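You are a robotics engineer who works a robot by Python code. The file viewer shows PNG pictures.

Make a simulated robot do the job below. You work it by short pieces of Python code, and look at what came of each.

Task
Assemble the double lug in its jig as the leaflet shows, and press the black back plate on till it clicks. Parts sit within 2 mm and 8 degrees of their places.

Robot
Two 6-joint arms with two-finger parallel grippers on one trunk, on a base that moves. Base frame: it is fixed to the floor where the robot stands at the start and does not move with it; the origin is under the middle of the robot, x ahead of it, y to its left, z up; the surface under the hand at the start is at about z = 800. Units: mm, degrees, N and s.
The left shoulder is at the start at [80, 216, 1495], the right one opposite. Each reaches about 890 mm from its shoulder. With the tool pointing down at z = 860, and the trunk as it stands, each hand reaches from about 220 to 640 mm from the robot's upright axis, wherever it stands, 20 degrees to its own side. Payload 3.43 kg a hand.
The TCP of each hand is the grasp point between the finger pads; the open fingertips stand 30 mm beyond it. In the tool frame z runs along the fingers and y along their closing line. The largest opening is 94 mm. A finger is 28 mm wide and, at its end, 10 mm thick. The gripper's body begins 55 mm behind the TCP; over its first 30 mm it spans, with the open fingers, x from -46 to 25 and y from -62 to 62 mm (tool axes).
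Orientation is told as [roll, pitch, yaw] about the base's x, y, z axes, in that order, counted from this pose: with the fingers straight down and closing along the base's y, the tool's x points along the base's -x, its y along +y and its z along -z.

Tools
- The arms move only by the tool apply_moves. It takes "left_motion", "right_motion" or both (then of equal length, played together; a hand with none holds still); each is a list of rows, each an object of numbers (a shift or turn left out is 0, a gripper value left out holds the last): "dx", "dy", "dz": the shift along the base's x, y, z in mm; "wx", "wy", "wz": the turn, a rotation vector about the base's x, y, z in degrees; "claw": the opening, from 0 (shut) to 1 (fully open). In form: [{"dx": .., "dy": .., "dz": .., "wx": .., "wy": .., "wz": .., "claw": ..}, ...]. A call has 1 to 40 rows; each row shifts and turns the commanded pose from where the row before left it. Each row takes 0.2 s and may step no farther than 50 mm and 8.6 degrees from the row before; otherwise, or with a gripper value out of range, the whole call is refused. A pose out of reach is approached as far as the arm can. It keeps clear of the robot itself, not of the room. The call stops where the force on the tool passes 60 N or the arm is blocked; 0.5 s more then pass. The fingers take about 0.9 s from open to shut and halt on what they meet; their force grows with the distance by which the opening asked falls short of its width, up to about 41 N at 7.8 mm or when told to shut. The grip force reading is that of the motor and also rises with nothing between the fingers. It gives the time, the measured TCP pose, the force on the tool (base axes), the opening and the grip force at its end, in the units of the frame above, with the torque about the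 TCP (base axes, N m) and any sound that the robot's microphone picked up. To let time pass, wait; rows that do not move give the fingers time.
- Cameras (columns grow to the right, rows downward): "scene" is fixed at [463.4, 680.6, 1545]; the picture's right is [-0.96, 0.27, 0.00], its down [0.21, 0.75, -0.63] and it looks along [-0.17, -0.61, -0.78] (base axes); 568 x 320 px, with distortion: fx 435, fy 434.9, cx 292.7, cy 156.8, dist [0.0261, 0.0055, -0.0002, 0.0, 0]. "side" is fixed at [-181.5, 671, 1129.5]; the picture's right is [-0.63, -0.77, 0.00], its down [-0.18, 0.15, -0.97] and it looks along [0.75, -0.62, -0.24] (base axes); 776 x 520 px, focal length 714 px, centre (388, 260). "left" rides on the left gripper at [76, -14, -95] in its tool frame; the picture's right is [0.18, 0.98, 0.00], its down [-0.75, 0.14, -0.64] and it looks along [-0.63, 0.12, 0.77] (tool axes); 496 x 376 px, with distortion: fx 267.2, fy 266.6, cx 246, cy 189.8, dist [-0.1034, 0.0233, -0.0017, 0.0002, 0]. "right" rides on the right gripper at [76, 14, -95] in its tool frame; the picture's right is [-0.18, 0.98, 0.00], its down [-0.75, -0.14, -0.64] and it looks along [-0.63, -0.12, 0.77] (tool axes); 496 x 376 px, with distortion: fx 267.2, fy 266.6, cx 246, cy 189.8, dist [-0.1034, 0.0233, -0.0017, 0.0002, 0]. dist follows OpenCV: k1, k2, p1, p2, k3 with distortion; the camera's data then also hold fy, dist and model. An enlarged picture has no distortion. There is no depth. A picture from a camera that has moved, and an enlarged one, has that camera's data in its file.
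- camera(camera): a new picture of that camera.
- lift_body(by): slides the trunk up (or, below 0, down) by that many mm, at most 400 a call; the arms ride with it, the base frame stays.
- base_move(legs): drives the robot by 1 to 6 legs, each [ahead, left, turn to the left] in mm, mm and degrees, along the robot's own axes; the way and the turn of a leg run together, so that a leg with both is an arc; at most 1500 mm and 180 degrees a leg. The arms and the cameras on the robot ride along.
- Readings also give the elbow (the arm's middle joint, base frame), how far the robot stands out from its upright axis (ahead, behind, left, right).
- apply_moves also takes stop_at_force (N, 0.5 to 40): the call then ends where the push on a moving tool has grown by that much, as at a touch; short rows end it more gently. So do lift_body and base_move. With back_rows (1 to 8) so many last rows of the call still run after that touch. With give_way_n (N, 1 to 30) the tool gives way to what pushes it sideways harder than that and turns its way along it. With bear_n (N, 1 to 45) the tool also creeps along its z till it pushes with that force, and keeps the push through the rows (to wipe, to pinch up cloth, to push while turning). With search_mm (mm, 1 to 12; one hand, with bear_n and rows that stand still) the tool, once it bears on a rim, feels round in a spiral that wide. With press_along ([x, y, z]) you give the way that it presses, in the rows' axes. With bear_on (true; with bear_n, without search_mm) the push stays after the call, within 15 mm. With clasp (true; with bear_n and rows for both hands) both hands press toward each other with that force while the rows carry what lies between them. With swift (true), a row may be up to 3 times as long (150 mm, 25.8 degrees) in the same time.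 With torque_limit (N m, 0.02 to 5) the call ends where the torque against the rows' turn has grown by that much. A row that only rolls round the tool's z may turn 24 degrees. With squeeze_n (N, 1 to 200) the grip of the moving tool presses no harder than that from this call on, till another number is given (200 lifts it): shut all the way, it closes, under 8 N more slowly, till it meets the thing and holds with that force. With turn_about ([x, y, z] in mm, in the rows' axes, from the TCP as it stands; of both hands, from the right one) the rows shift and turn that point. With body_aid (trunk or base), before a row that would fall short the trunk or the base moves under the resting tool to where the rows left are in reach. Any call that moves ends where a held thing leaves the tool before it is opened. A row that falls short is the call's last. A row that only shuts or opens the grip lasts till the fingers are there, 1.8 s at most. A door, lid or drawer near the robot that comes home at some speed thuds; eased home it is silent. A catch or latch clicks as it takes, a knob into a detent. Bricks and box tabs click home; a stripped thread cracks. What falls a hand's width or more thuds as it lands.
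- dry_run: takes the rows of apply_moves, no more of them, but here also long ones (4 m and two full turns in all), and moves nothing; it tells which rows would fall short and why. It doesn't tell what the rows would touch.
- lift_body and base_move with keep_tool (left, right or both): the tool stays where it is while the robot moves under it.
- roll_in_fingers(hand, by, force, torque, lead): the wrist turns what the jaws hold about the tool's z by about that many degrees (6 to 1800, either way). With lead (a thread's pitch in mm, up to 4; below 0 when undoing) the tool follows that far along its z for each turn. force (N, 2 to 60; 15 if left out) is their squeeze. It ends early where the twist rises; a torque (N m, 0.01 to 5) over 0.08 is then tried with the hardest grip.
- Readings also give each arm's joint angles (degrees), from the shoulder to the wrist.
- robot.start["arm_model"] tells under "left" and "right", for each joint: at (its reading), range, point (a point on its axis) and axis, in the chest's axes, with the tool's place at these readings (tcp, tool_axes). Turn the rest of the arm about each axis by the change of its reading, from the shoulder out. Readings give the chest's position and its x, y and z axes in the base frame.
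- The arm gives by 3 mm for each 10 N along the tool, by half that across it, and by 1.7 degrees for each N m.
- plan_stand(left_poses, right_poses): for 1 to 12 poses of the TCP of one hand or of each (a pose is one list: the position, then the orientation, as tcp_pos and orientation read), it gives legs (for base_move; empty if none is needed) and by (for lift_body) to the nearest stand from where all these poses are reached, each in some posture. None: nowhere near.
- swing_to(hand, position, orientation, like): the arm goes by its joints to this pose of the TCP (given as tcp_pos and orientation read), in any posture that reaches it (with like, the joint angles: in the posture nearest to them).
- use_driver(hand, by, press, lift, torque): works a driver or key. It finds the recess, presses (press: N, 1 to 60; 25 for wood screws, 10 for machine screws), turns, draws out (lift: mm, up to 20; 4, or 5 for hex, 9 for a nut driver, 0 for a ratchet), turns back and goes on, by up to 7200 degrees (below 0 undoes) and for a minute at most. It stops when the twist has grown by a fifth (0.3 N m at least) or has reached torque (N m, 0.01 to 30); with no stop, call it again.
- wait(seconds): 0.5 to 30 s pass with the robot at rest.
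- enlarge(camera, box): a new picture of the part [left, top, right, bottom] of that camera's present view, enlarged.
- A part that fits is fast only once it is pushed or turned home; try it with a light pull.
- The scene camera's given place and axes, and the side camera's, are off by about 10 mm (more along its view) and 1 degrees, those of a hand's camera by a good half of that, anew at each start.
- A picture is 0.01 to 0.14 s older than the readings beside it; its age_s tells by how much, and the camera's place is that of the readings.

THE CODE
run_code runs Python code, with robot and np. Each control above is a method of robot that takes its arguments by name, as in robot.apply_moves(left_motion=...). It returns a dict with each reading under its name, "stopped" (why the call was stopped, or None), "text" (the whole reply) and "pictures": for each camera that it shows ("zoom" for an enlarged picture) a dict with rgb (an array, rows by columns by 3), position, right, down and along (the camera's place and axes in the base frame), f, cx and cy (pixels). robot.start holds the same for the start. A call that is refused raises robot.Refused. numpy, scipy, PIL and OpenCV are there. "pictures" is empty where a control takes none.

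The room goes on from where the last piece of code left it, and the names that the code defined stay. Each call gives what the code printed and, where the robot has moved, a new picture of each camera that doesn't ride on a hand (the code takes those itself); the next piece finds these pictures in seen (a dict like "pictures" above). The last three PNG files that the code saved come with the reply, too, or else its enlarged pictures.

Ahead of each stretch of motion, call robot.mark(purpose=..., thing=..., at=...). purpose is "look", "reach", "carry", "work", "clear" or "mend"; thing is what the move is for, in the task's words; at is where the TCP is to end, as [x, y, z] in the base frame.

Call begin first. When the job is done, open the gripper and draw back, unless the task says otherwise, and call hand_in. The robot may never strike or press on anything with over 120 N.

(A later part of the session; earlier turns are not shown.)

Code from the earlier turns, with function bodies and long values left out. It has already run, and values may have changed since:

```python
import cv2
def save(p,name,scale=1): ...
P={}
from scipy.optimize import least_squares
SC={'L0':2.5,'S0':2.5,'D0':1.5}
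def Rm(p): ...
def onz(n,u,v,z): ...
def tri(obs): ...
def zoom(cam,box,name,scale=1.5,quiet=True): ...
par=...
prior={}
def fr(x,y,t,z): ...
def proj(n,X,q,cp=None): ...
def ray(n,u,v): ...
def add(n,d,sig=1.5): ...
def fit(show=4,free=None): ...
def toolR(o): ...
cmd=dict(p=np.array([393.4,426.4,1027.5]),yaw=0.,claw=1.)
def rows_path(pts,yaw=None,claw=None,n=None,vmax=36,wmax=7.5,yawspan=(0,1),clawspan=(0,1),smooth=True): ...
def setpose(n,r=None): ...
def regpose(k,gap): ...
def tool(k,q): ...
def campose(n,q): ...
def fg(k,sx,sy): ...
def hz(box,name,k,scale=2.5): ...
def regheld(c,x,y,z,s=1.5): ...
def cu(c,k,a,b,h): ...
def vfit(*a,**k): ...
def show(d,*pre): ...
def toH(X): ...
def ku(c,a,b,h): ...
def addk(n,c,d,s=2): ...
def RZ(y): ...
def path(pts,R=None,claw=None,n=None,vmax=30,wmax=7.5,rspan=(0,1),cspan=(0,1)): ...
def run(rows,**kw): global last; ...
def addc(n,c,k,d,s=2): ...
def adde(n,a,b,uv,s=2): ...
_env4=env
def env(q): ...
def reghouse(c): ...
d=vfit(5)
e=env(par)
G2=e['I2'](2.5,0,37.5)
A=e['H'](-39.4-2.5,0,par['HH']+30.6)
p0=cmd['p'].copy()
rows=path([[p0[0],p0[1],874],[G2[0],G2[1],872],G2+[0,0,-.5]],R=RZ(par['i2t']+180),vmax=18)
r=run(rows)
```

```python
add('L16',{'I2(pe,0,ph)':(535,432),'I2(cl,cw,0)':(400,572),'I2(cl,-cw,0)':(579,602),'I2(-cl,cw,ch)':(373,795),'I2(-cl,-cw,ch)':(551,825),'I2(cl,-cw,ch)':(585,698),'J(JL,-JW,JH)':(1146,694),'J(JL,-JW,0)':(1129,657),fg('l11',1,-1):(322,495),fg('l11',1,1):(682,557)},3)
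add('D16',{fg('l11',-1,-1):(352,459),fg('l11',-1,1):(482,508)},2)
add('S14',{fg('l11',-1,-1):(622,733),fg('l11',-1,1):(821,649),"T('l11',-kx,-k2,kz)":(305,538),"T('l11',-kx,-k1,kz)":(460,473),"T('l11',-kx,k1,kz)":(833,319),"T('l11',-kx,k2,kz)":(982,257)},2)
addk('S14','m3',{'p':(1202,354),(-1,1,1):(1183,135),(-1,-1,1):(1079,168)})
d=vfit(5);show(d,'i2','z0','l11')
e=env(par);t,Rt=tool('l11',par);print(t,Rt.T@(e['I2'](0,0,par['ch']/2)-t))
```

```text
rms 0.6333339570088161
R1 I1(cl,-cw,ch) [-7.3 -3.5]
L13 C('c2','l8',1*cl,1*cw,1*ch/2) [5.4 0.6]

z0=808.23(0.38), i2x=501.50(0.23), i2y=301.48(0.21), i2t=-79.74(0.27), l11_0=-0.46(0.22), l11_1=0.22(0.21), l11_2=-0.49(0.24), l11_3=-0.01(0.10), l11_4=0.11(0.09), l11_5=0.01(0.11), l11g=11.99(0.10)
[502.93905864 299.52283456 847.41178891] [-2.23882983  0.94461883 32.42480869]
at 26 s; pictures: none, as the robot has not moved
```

```python
r=run([dict(dx=-.6,dz=-1.0),dict(claw=0)],squeeze_n=20)
setpose('l12');regpose('l12',r['left_finger_gap'])
hz([186,70,336,184],'L17','l12')
assert 12.3<r['left_finger_gap']<14.3 and r['left_tcp_pos'][2]<847.4
A=e['H'](-39.3-2.3,0,par['HH']+30.6);print(A)
robot.mark(purpose='carry',thing='second brass insert',at=A.round(1).tolist())
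p0=cmd['p'].copy()
rows=path([[p0[0],p0[1],882],[A[0]-.4,A[1],886],[A[0]-.4,A[1],870.5]],R=RZ(95.9),vmax=22,rspan=(.15,.85))
r=run(rows)
setpose('l13');regpose('l13',r['left_finger_gap'])
hz([186,70,336,184],'L18','l13')
zoom('side',[300,295,429,381],'D18',1.5)
zoom('scene',[190,170,284,223],'S15',2.5)
```

```text
cmd [501.23 299.07 844.16] [  0.    0.  100.4] stopped None
time: 27.4
left_tcp_pos: [503.1, 300.6, 845.2]
left_orientation: [0.1, 0.1, 100.4]
left_ft_force: [0.0, -0.9, 0.2]
left_wrist_torque: [-0.01, 0.02, 0.0]
left_finger_gap: 12.8
left_grip_force: 18.0
left_joint angles: [11.3, 14.8, 0.0, 62.9, 0.1, -77.9, 89.1]
chest position: [0.2, 0.0, 1495.9]
L17 (375, 496, 3) 850.3 198.1 393.5
[445.11706427 182.50126823 860.89492561]
cmd [444.72 182.5  870.5 ] [ 0.   0.  95.9] stopped None
time: 29.9
left_tcp_pos: [444.3, 181.8, 871.0]
left_orientation: [0.4, -0.2, 96.0]
left_ft_force: [-0.1, -0.2, -0.3]
left_wrist_torque: [-0.02, 0.02, 0.03]
left_finger_gap: 12.8
left_grip_force: 18.0
left_joint angles: [-5.4, 2.5, 0.0, 83.6, -0.1, -86.4, 101.4]
chest position: [0.4, 0.0, 1495.9]
L18 (375, 496, 3) 850.3 198.1 393.5
D18 (520, 776, 3) 4297.1 529.4 -209.2
S15 (319, 568, 3) 2618.0 618.9 -79.4
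at 30 s; pictures: scene, side, L18.png, D18.png, S15.png
```

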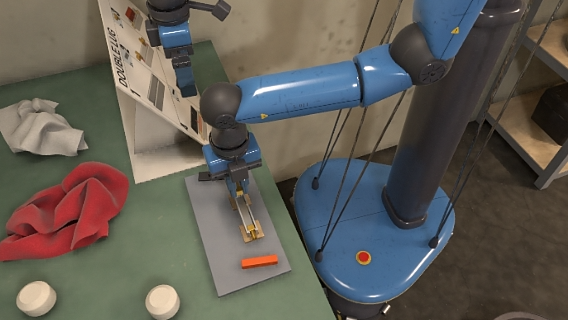

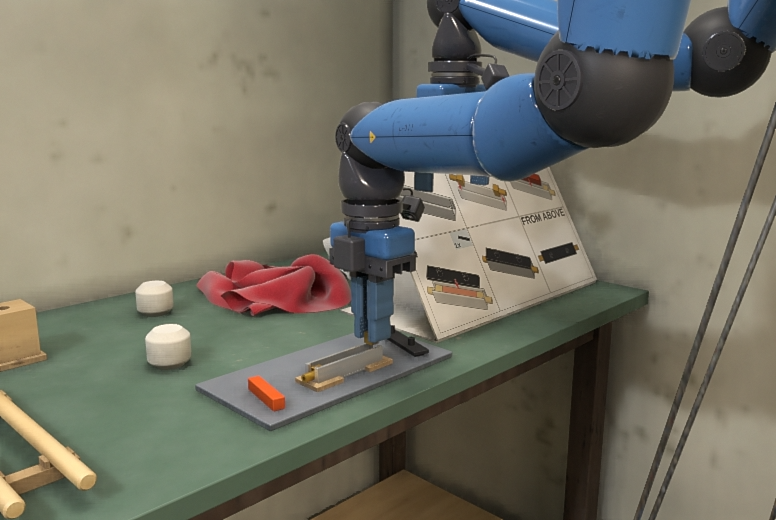

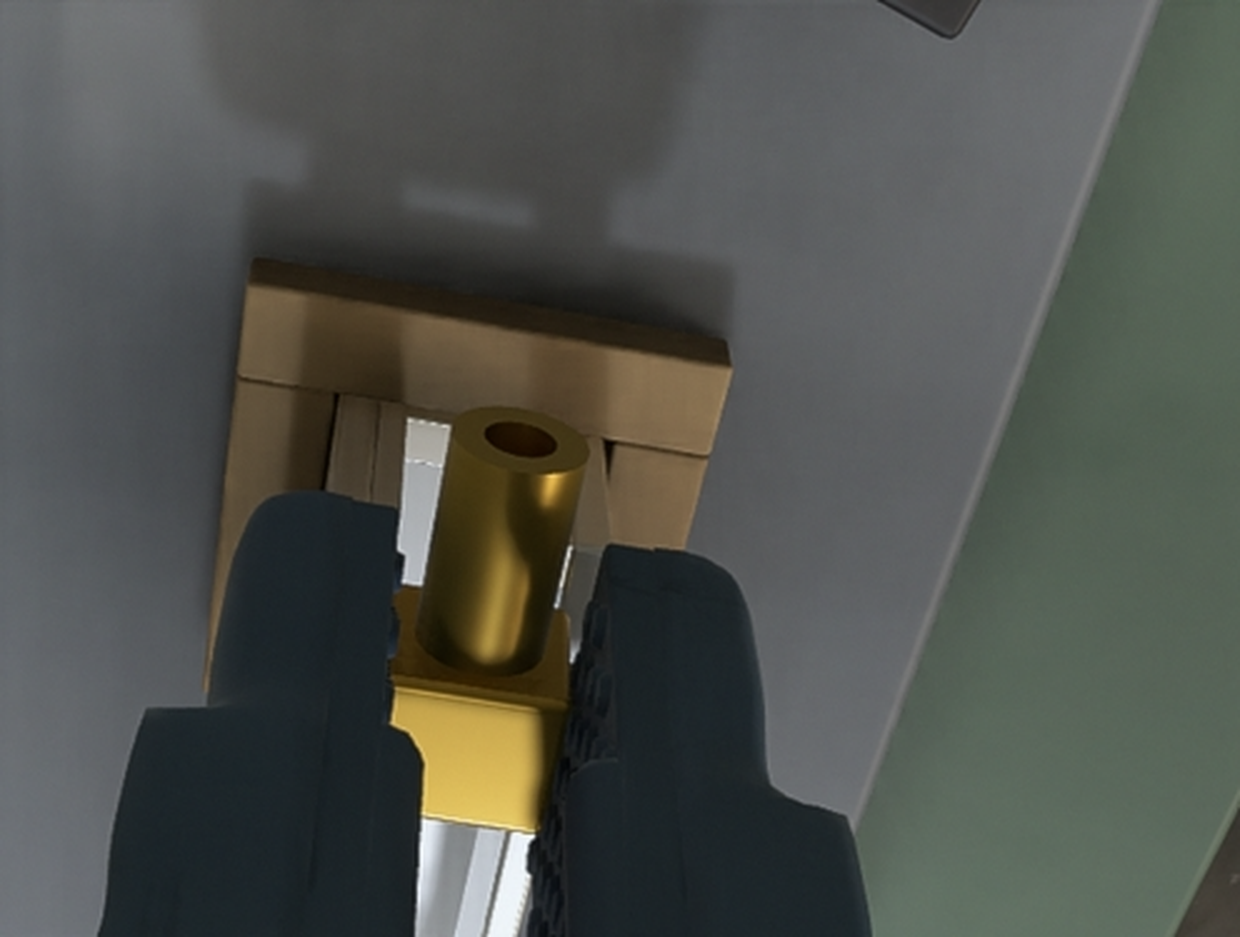

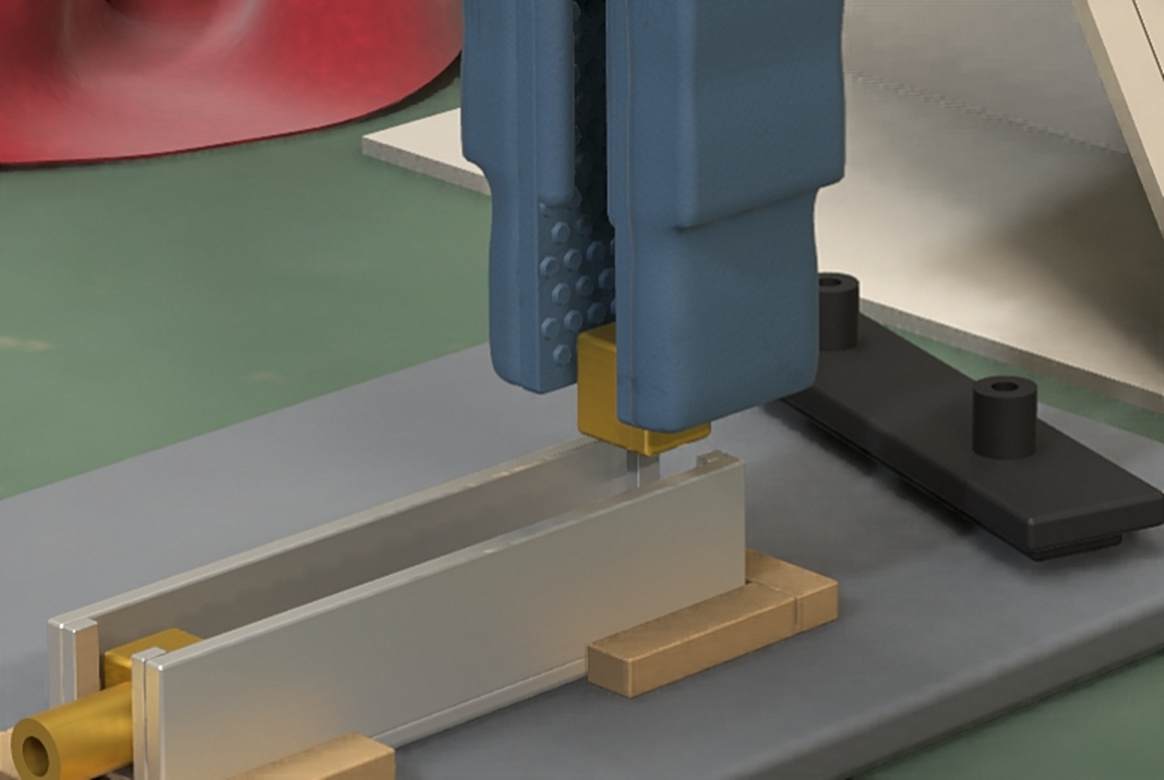

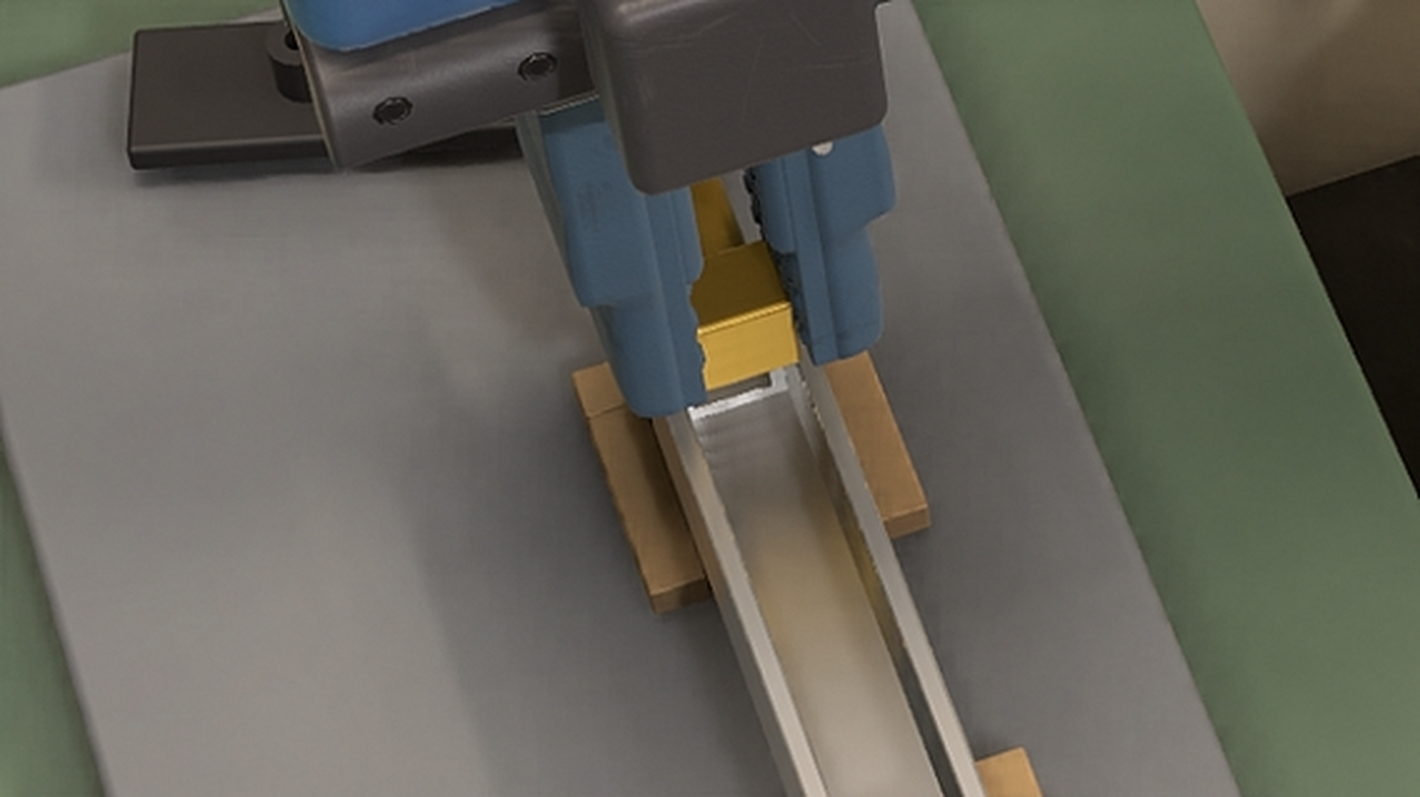

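```python
regheld('c3',-2.3,0,30.6,1.0);par['c3c']=0;prior['c3y']=(0,.15);prior['c3a']=(0,.3);prior['c3c']=(0,.3)
# in this grip the shank points along -a
add('L18',{'J(-JL,-JW,0)':(253,257),'J(-JL,-JW,JH)':(248,282),'J(-JL,JW,0)':(727,340),'J(-JL,JW,JH)':(733,367),fg('l13',1,-1):(399,508),fg('l13',1,1):(606,543),"C('c3','l13',-pe,0,0)":(520,440)},2.5)
addc('L18','c3','l13',{(-1,1,-1):(569,614)},3)
addc('D18','c3','l13',{(1,-1,1):(577,335),(1,-1,-1):(578,432),(1,1,-1):(647,457),(-1,1,-1):(711,432)})
add('D18',{fg('l13',-1,-1):(539,395),fg('l13',-1,1):(617,419),"HN('n1',-HL,HW,HH)":(745,459),"HN('n1',HL,HW,HH)":(162,667),"HN('n1',HL,-HW,HH)":(47,621)},2)
addc('S15','c3','l13',{(1,1,-1):(799,361),(1,1,1):(789,302),(-1,1,1):(764,239)})
add('S15',{fg('l13',-1,-1):(707,400),fg('l13',-1,1):(815,366),"T('l13',-kx,-k2,kz)":(392,110),"T('l13',-kx,-k1,kz)":(537,66)},2)
d=vfit(5);show(d,'c3','z0','l13','n1')
e=env(par);print('cube',toH(e['C']('c3','l13',0,0,0)),'pin',toH(e['C']('c3','l13',-par['pe'],0,0)),'tip',toH(e['T']('l13',0,0,30)),par['IL']-par['cl'])
```

```text
rms 0.620183339608746
R1 I1(cl,-cw,ch) [-7.2 -3.5]
L13 C('c2','l8',1*cl,1*cw,1*ch/2) [5.3 0.5]

z0=808.27(0.37), n1u=0.14(0.13), n1v=-0.12(0.13), n1t=-0.02(0.14), l13_0=-0.02(0.23), l13_1=-0.05(0.23), l13_2=-0.32(0.24), l13_3=-0.07(0.11), l13_4=0.00(0.09), l13_5=-0.01(0.13), l13g=6.49(0.10), c3x=-1.85(0.14), c3y=-0.09(0.10), c3z=29.95(0.35), c3a=-0.10(0.29), c3b=0.21(0.61), c3c=0.04(0.25)
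cube [-40.34701457   1.02762451  32.45943105] pin [-62.44574479   1.07288897  32.48939597] tip [-42.19876896   1.118786    32.40622575] 40.36009896320035
at 30 s; pictures: none, as the robot has not moved
```

```python
def gray(n): return cv2.cvtColor(P[n]['rgb'].astype(np.uint8),cv2.COLOR_RGB2GRAY).astype(np.float32)
def track(n0,n1,box):
    s=SC[n0];x0,y0,x1,y1=[int(v/s) for v in box]
    a=P[n0]['rgb'].astype(np.float32);b=P[n1]['rgb'].astype(np.float32)
    m=cv2.matchTemplate(b,a[y0:y1,x0:x1],cv2.TM_CCOEFF_NORMED);_,mv,_,(x,y)=cv2.minMaxLoc(m)
    f=lambda l,c,r:(l-r)/(2*(l-2*c+r))
    return np.array([x+f(*m[y,x-1:x+2])-x0,y+f(*m[y-1:y+2,x])-y0])*s,mv
def shift3(X,pairs):
    T=[(a,b,track(a,b,box)) for a,b,box in pairs]
    s=least_squares(lambda d:np.concatenate([proj(b,X+d,par)-proj(a,X,par)-t[0] for a,b,t in T]),np.zeros(3))
    print('match',[round(t[1],2) for _,_,t in T],'res',s.fun.round(1));return s.x
X13=e['C']('c3','l13',0,0,0)
r=run([dict(dx=.7,dy=.7,dz=-1.2),dict(dx=.3,dy=.3,dz=-1.0)])
zoom('side',[300,295,429,381],'D19',1.5)
zoom('scene',[190,170,284,223],'S16',2.5)
dd=shift3(X13,[('D18','D19',(520,270,640,390)),('S15','S16',(690,240,850,345))]);print(dd,toH(X13+dd))
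```

```text
cmd [445.72 183.5  868.3 ] [ 0.   0.  95.9] stopped None
time: 30.6
left_tcp_pos: [445.1, 183.9, 868.8]
left_orientation: [0.3, 0.0, 96.0]
left_ft_force: [0.1, 0.7, -0.1]
left_wrist_torque: [-0.05, 0.03, 0.01]
left_finger_gap: 12.8
left_grip_force: 17.7
left_joint angles: [-5.1, 2.7, 0.0, 83.1, -0.1, -86.1, 101.0]
chest position: [0.4, 0.0, 1495.9]
D19 (520, 776, 3) 4297.1 529.4 -209.2
S16 (319, 568, 3) 2618.0 618.9 -79.4
match [0.99, 0.98] res [ 0.4 -0.3 -0.1  0.5]
[ 1.57668143  1.66042082 -1.43747075] [-38.86271389  -0.71587     31.0219603 ]
at 31 s; pictures: scene, side, D19.png, S16.png
```

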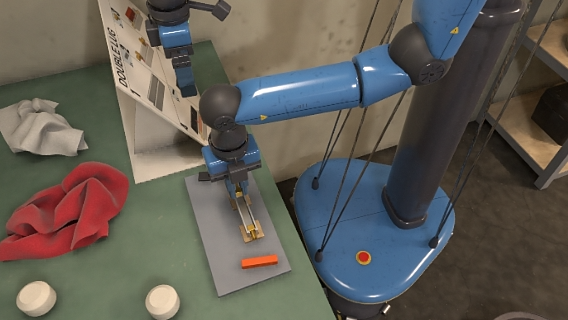

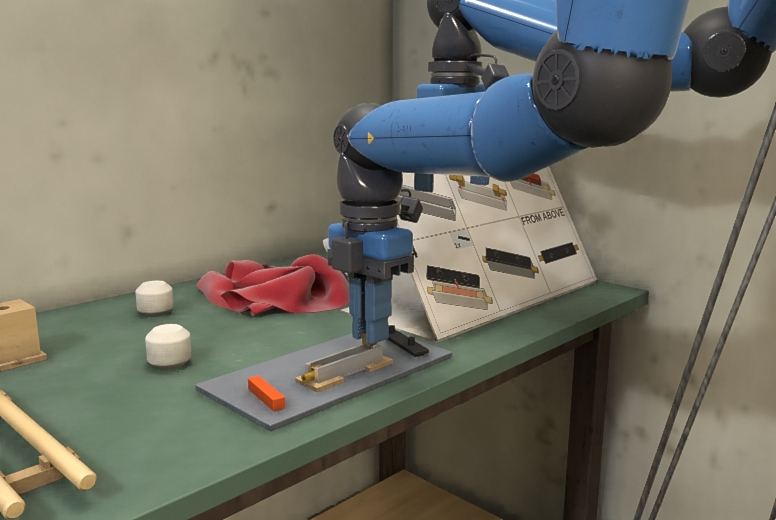

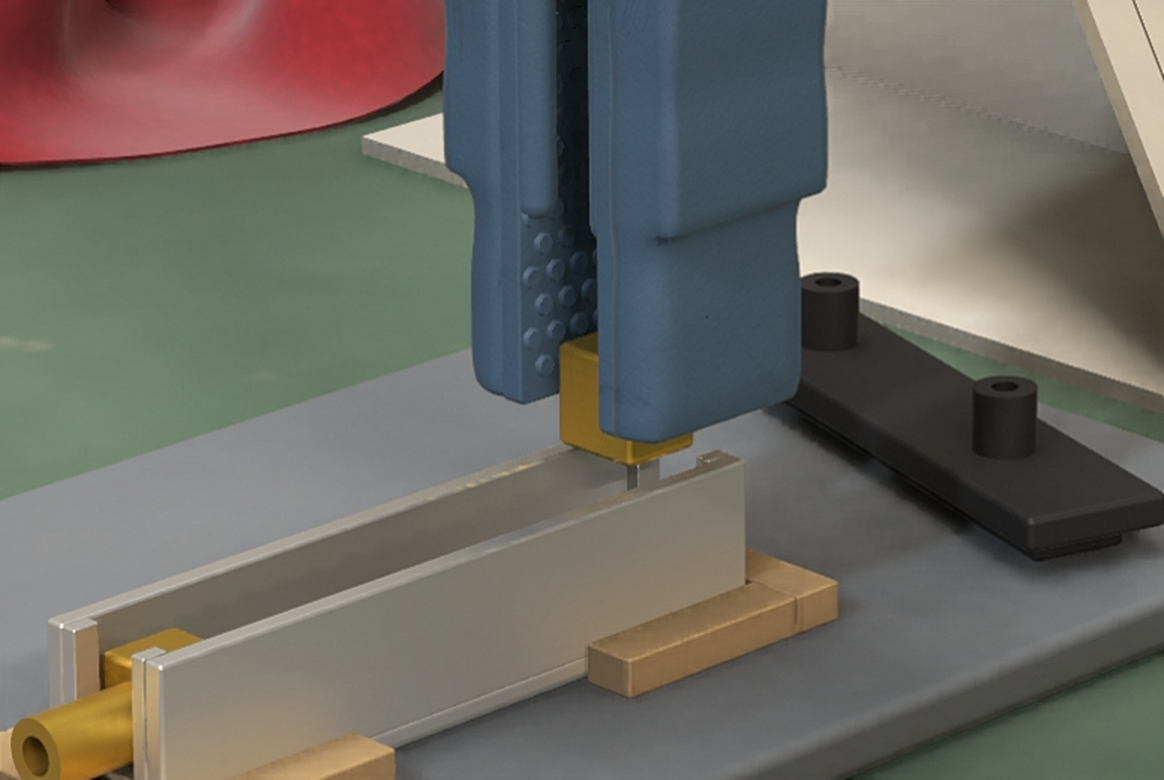

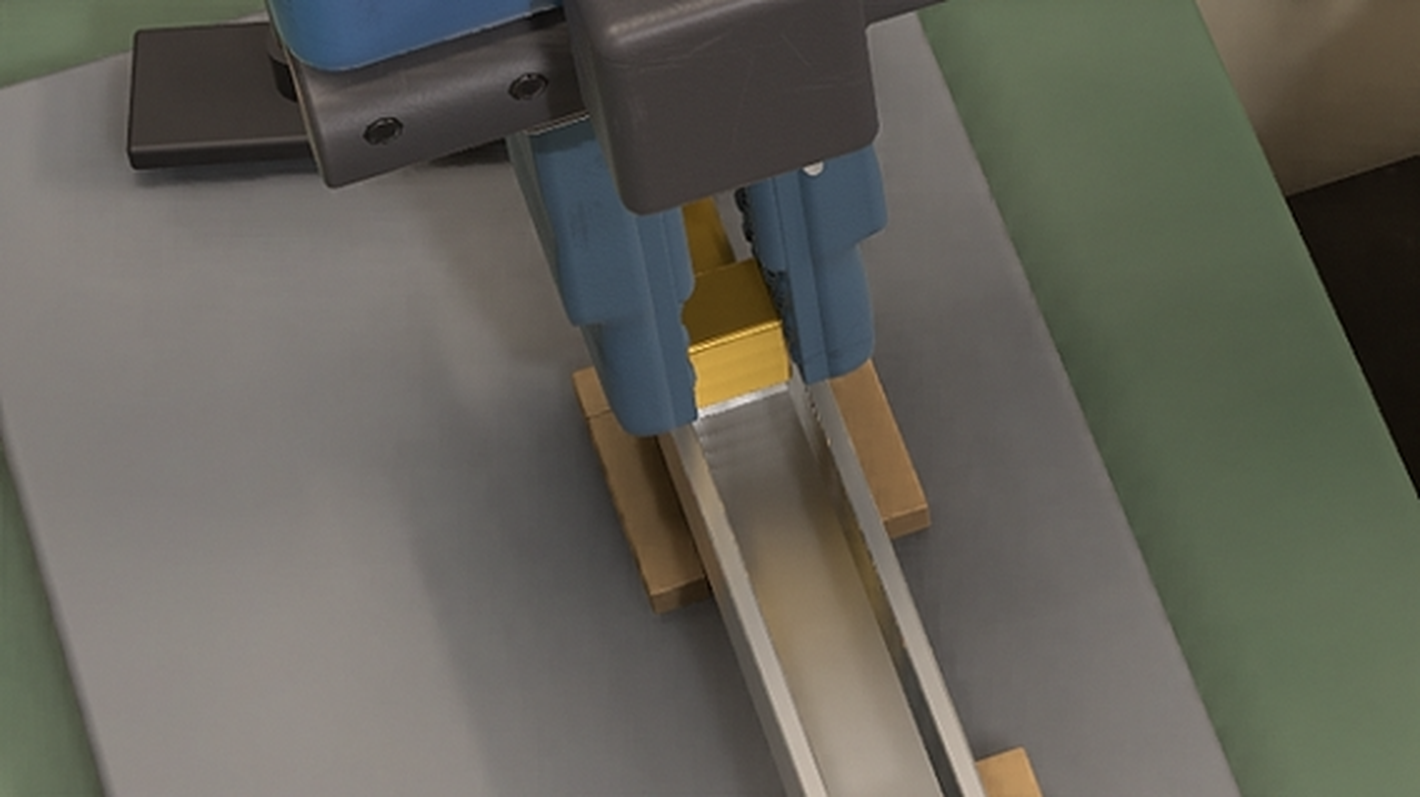

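```python
r=run([dict(dx=-.4,dy=-.2,dz=-1.6),dict(dz=-2.6),dict(dy=-.4,dz=-2.4),dict(dy=-.3,dz=-1.5)],stop_at_force=5)
zoom('side',[300,295,429,381],'D20',1.5)
zoom('scene',[190,170,284,223],'S17',2.5)
dd=shift3(X13,[('D18','D20',(520,270,640,380)),('S15','S17',(690,240,850,345))]);print(dd,toH(X13+dd))
```

```text
cmd [445.32 182.6  860.2 ] [ 0.   0.  95.9] stopped None
time: 31.7
left_tcp_pos: [446.1, 182.2, 860.9]
left_orientation: [0.3, -0.1, 96.0]
left_ft_force: [-0.3, 0.8, 0.3]
left_wrist_torque: [0.02, 0.0, -0.02]
left_finger_gap: 12.8
left_grip_force: 17.7
left_joint angles: [-5.4, 3.2, 0.0, 81.0, -0.2, -84.6, 101.4]
chest position: [0.1, 0.1, 1496.0]
D20 (520, 776, 3) 4297.1 529.4 -209.2
S17 (319, 568, 3) 2618.0 618.9 -79.4
match [0.98, 0.99] res [-0.1  0.1  0.  -0.1]
[ 2.23826458  0.16880975 -9.47453505] [-40.41594525  -1.2159382   22.984896  ]
at 32 s; pictures: scene, side, D20.png, S17.png
```

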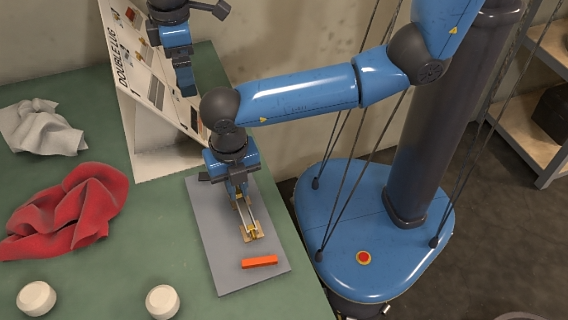

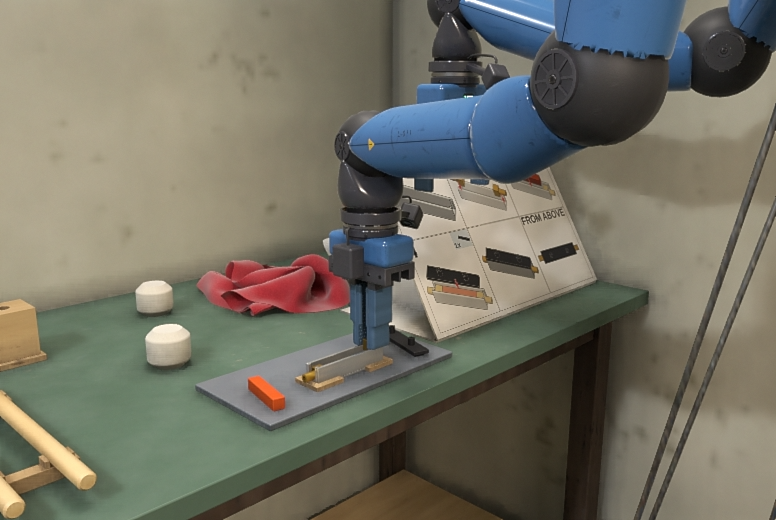

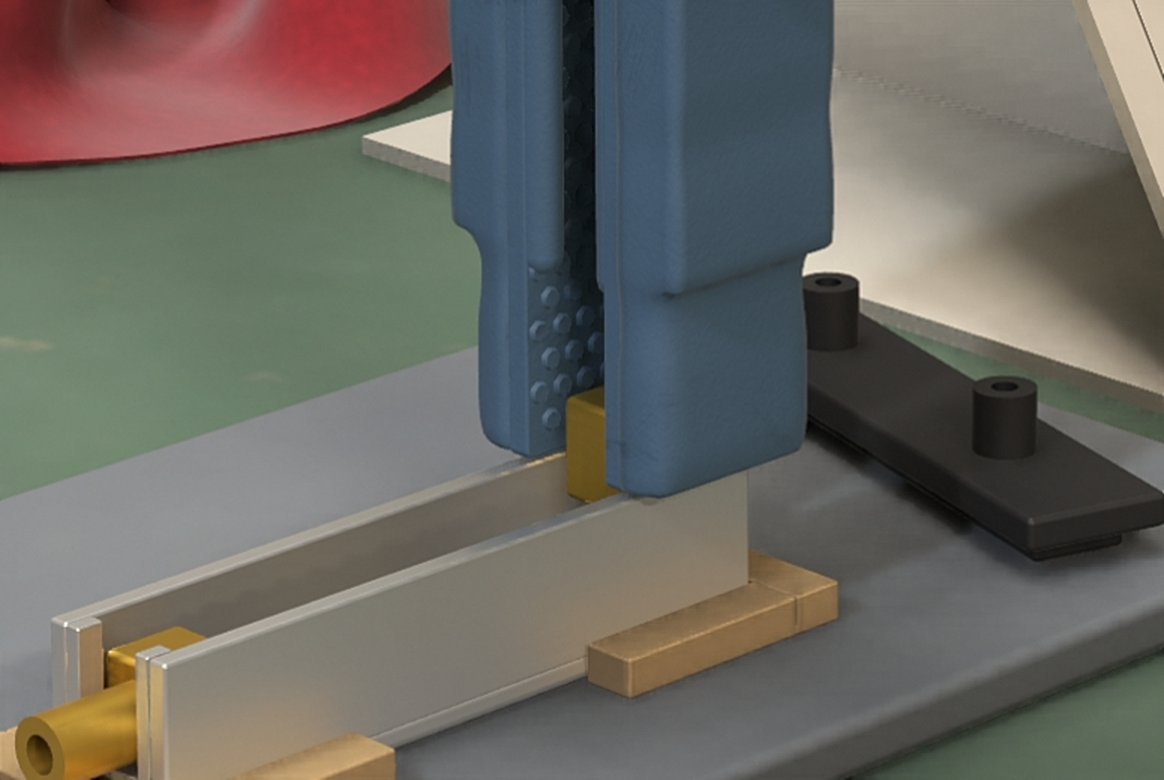

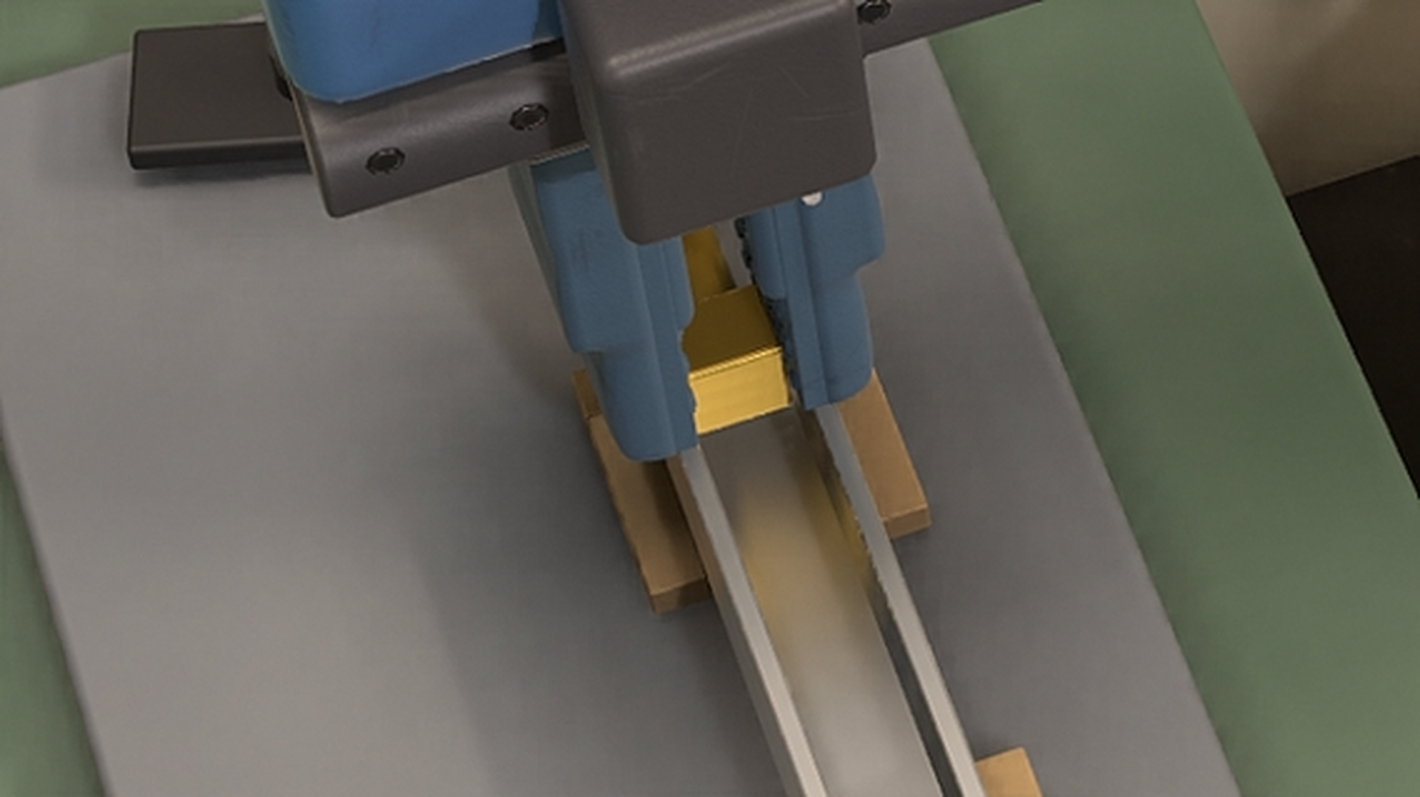

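```python
robot.mark(purpose='clear',thing='second brass insert',at=cmd['p'].round(1).tolist())
r=run([dict(dx=-.5,dy=.1),dict(claw=24/94)])
setpose('l14');regpose('l14',r['left_finger_gap'])
hz([166,70,356,214],'L21','l14')
zoom('side',[290,310,419,396],'D21',1.5)
zoom('scene',[195,190,289,243],'S18',2.5)
```

```text
cmd [444.82 182.7  860.2 ] [ 0.   0.  95.9] stopped None
time: 32.6
left_tcp_pos: [445.5, 182.6, 862.0]
left_orientation: [0.3, -0.1, 96.0]
left_ft_force: [-0.4, 0.9, 0.4]
left_wrist_torque: [-0.01, -0.02, -0.02]
left_finger_gap: 24.2
left_grip_force: 0.2
left_joint angles: [-5.3, 2.9, 0.0, 81.4, -0.1, -84.6, 101.2]
chest position: [0.2, 0.0, 1496.0]
L21 (375, 496, 3) 672.1 208.0 312.6
D21 (520, 776, 3) 4297.1 589.5 -299.4
S18 (319, 568, 3) 2622.1 589.1 -200.1
at 33 s; pictures: scene, side, L21.png, D21.png, S18.png
```

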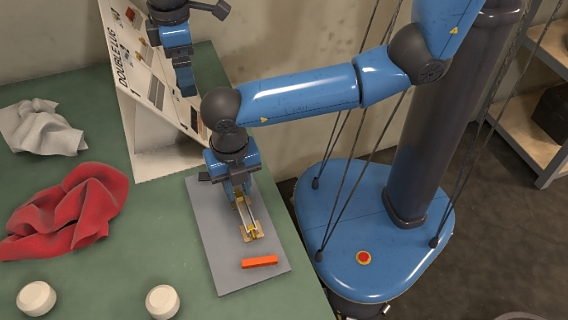

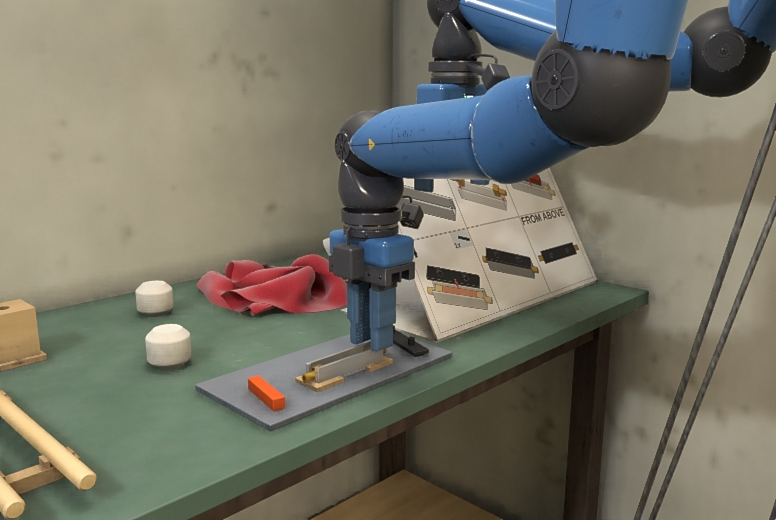

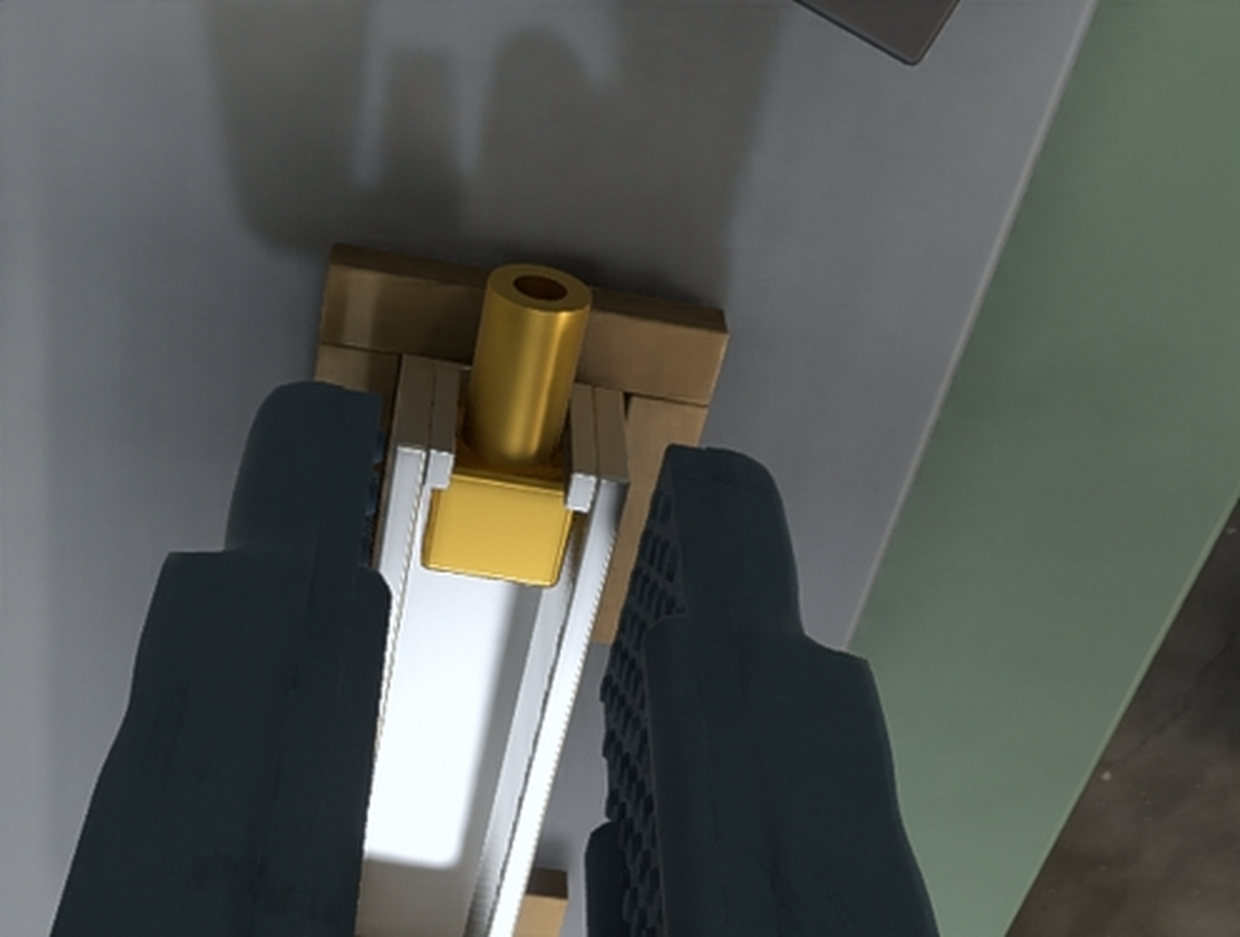

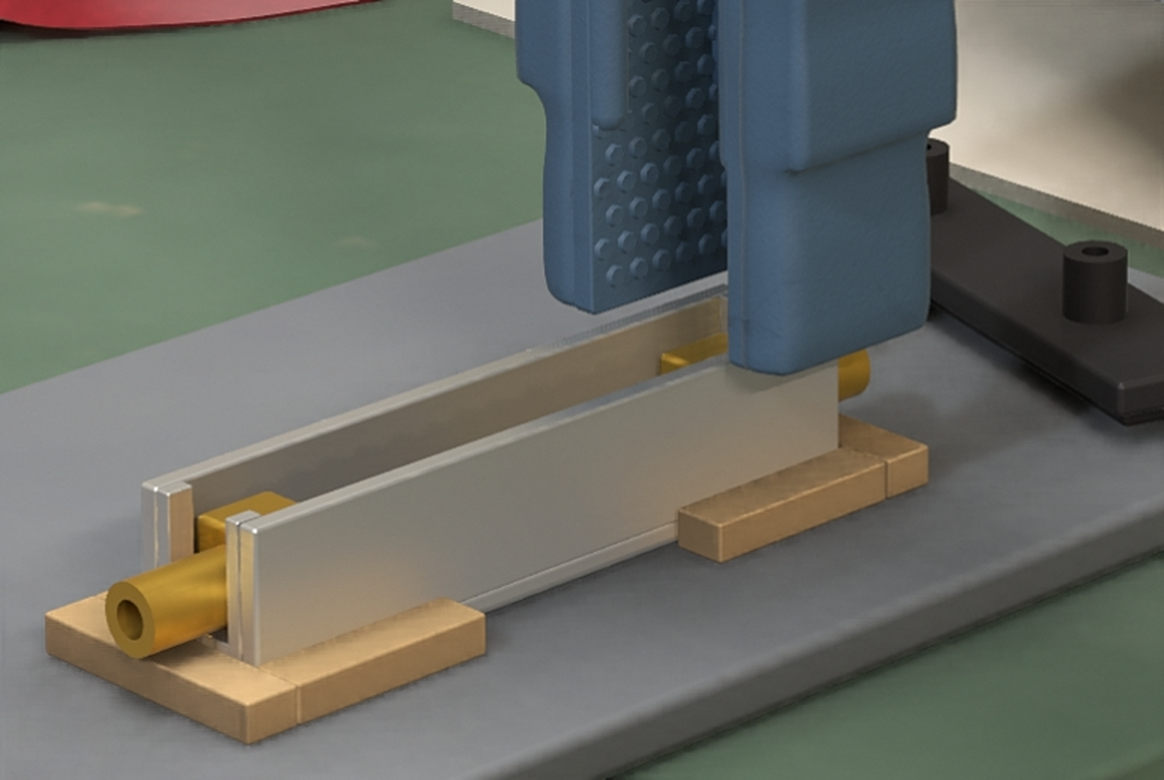

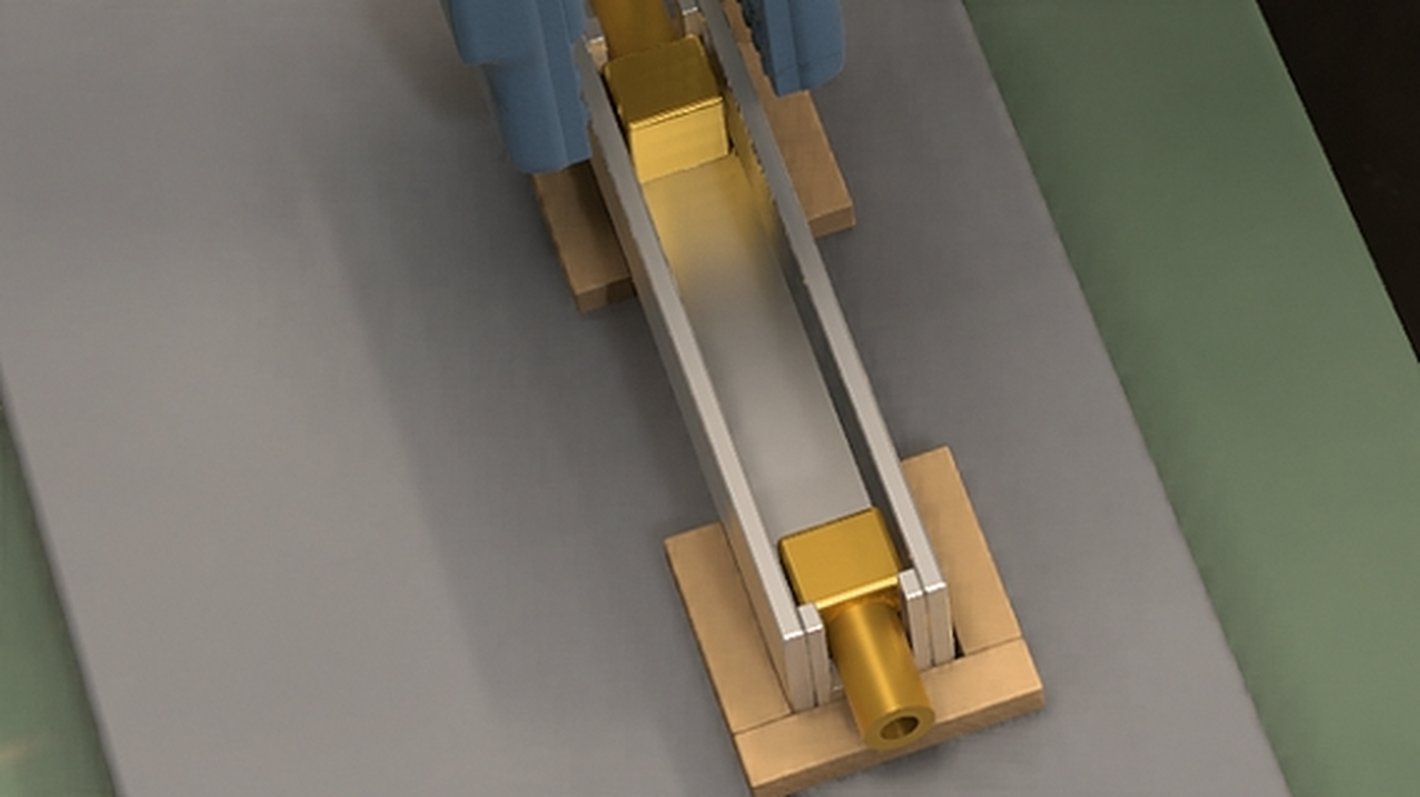

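```python
reghouse('n2')
par.update(m4x=445.,m4y=184.,m4z=818.5,m4a=0.,m4b=0.,m4c=-84.,m5x=436.5,m5y=262.,m5z=818.6,m5a=0.,m5b=0.,m5c=96.)
prior.update(m5a=(0,.3),m5b=(0,.5))
addk('L21','m4',{'p':(540,287),(-1,1,1):(421,565),(-1,-1,1):(556,588)},2)
add('L21',{'J(-JL,-JW,0)':(333,241),'J(-JL,-JW,JH)':(329,263),'J(-JL,JW,0)':(722,310),'J(-JL,JW,JH)':(728,334),fg('l14',1,-1):(381,395),fg('l14',1,1):(668,444),
 "HN('n2',-HL,-HW,HH)":(395,444),"HN('n2',-HL,HW,HH)":(628,482),"HN('n2',-HL,SW,HH)":(571,472),"HN('n2',-HL,-SW,HH)":(453,452),'J(JE,JW,JH)':(568,900),'J(JE,JW,0)':(566,871)},2)
addk('D21','m4',{(-1,1,1):(661,355)});addk('D21','m5',{'p':(129,620),(1,-1,1):(198,516),(-1,-1,1):(268,490)})
add('D21',{fg('l14',-1,-1):(594,315),fg('l14',-1,1):(729,360),"HN('n2',HL,HW,HH)":(256,530),"HN('n2',HL,-HW,HH)":(141,484)},2)
addk('S18','m4',{(1,1,1):(603,65),(1,-1,1):(698,35),(-1,-1,1):(722,96),(-1,1,1):(627,127),(-1,-1,-1):(729,153)})
addk('S18','m5',{'p':(899,727),(-1,1,1):(879,507),(-1,-1,1):(777,540)})
add('S18',{fg('l14',-1,1):(780,96),"HN('n2',HL,-HW,HH)":(783,638),"HN('n2',HL,HW,HH)":(946,586)},2)
d=vfit(5);show(d,'m4','m5','z0','l14','n2','sl','sw','sh','sx','sy','st','cl')
e=env(par)
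for m in ('m4','m5'): print(m,toH(e['K'](m,0,0,0)).round(2),[toH(e['K'](m,-par['cl'],s*par['cw'],par['ch']/2)).round(2) for s in (-1,1)])
```

```text
rms 0.6125048594167919
R1 I1(cl,-cw,ch) [-7.1 -3.6]
L13 C('c2','l8',1*cl,1*cw,1*ch/2) [5.3 0.3]

z0=808.33(0.36), cl=5.67(0.03), sx=435.62(0.23), sy=331.10(0.23), st=-5.95(0.14), sl=32.72(0.10), sw=6.64(0.07), sh=13.22(0.16), l14_0=-0.24(0.23), l14_1=-0.21(0.23), l14_2=-0.35(0.23), l14_3=-0.01(0.13), l14_4=0.02(0.13), l14_5=0.03(0.11), l14g=12.08(0.10), n2u=-0.41(0.13), n2v=-0.25(0.11), n2t=-0.00(0.11), m4x=444.91(0.24), m4y=183.98(0.27), m4z=818.97(0.39), m4a=0.14(0.98), m4b=-0.26(1.33), m4c=-83.92(0.43), m5x=436.86(0.24), m5y=262.02(0.23), m5z=818.97(0.40), m5a=-0.01(0.30), m5b=-0.02(0.42), m5c=96.02(0.51)
m4 [-40.13   0.09  10.64] [array([-34.43,   6.85,  17.35]), array([-34.42,  -6.64,  17.38])]
m5 [38.32 -0.16 10.65] [array([32.64, -6.9 , 17.4 ]), array([32.66,  6.59, 17.39])]
at 33 s; pictures: none, as the robot has not moved
```

```python
G3=e['S'](0,0,par['sh']-5+30);print(G3)
p0=cmd['p'].copy()
rows=path([[p0[0],p0[1],880],[G3[0]-.4,G3[1],878],G3+[-.4,0,0.5]],R=RZ(par['st']+180),vmax=28,wmax=8.3,rspan=(.06,.86))+[dict(dz=-1.5)]
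print(len(rows),robot.dry_run(left_motion=rows)['text'])
robot.mark(purpose='reach',thing='orange spacer',at=G3.round(1).tolist())
r=run(rows)
setpose('l15');regpose('l15',r['left_finger_gap'])
hz([146,60,366,227],'L22','l15')
zoom('side',[205,335,334,421],'D22',1.5)
zoom('scene',[212,225,306,278],'S19',2.5)
```

```text
[435.62069945 331.09607639 846.54903675]
17 every row is in reach
cmd [435.22 331.1  845.55] [  0.     0.   174.05] stopped None
time: 36.3
left_tcp_pos: [434.6, 331.5, 844.2]
left_orientation: [0.3, -0.3, 174.0]
left_ft_force: [0.1, -0.1, 0.3]
left_wrist_torque: [0.03, 0.02, 0.0]
left_finger_gap: 24.2
left_grip_force: 0.0
left_joint angles: [18.1, 4.7, 0.0, 76.2, 0.2, -81.3, 155.8]
chest position: [0.2, 0.1, 1495.9]
L22 (375, 496, 3) 576.8 224.8 292.6
D22 (520, 776, 3) 4297.1 1100.8 -449.8
S19 (319, 568, 3) 2622.1 486.8 -410.5
at 36 s; pictures: scene, side, L22.png, D22.png, S19.png
```

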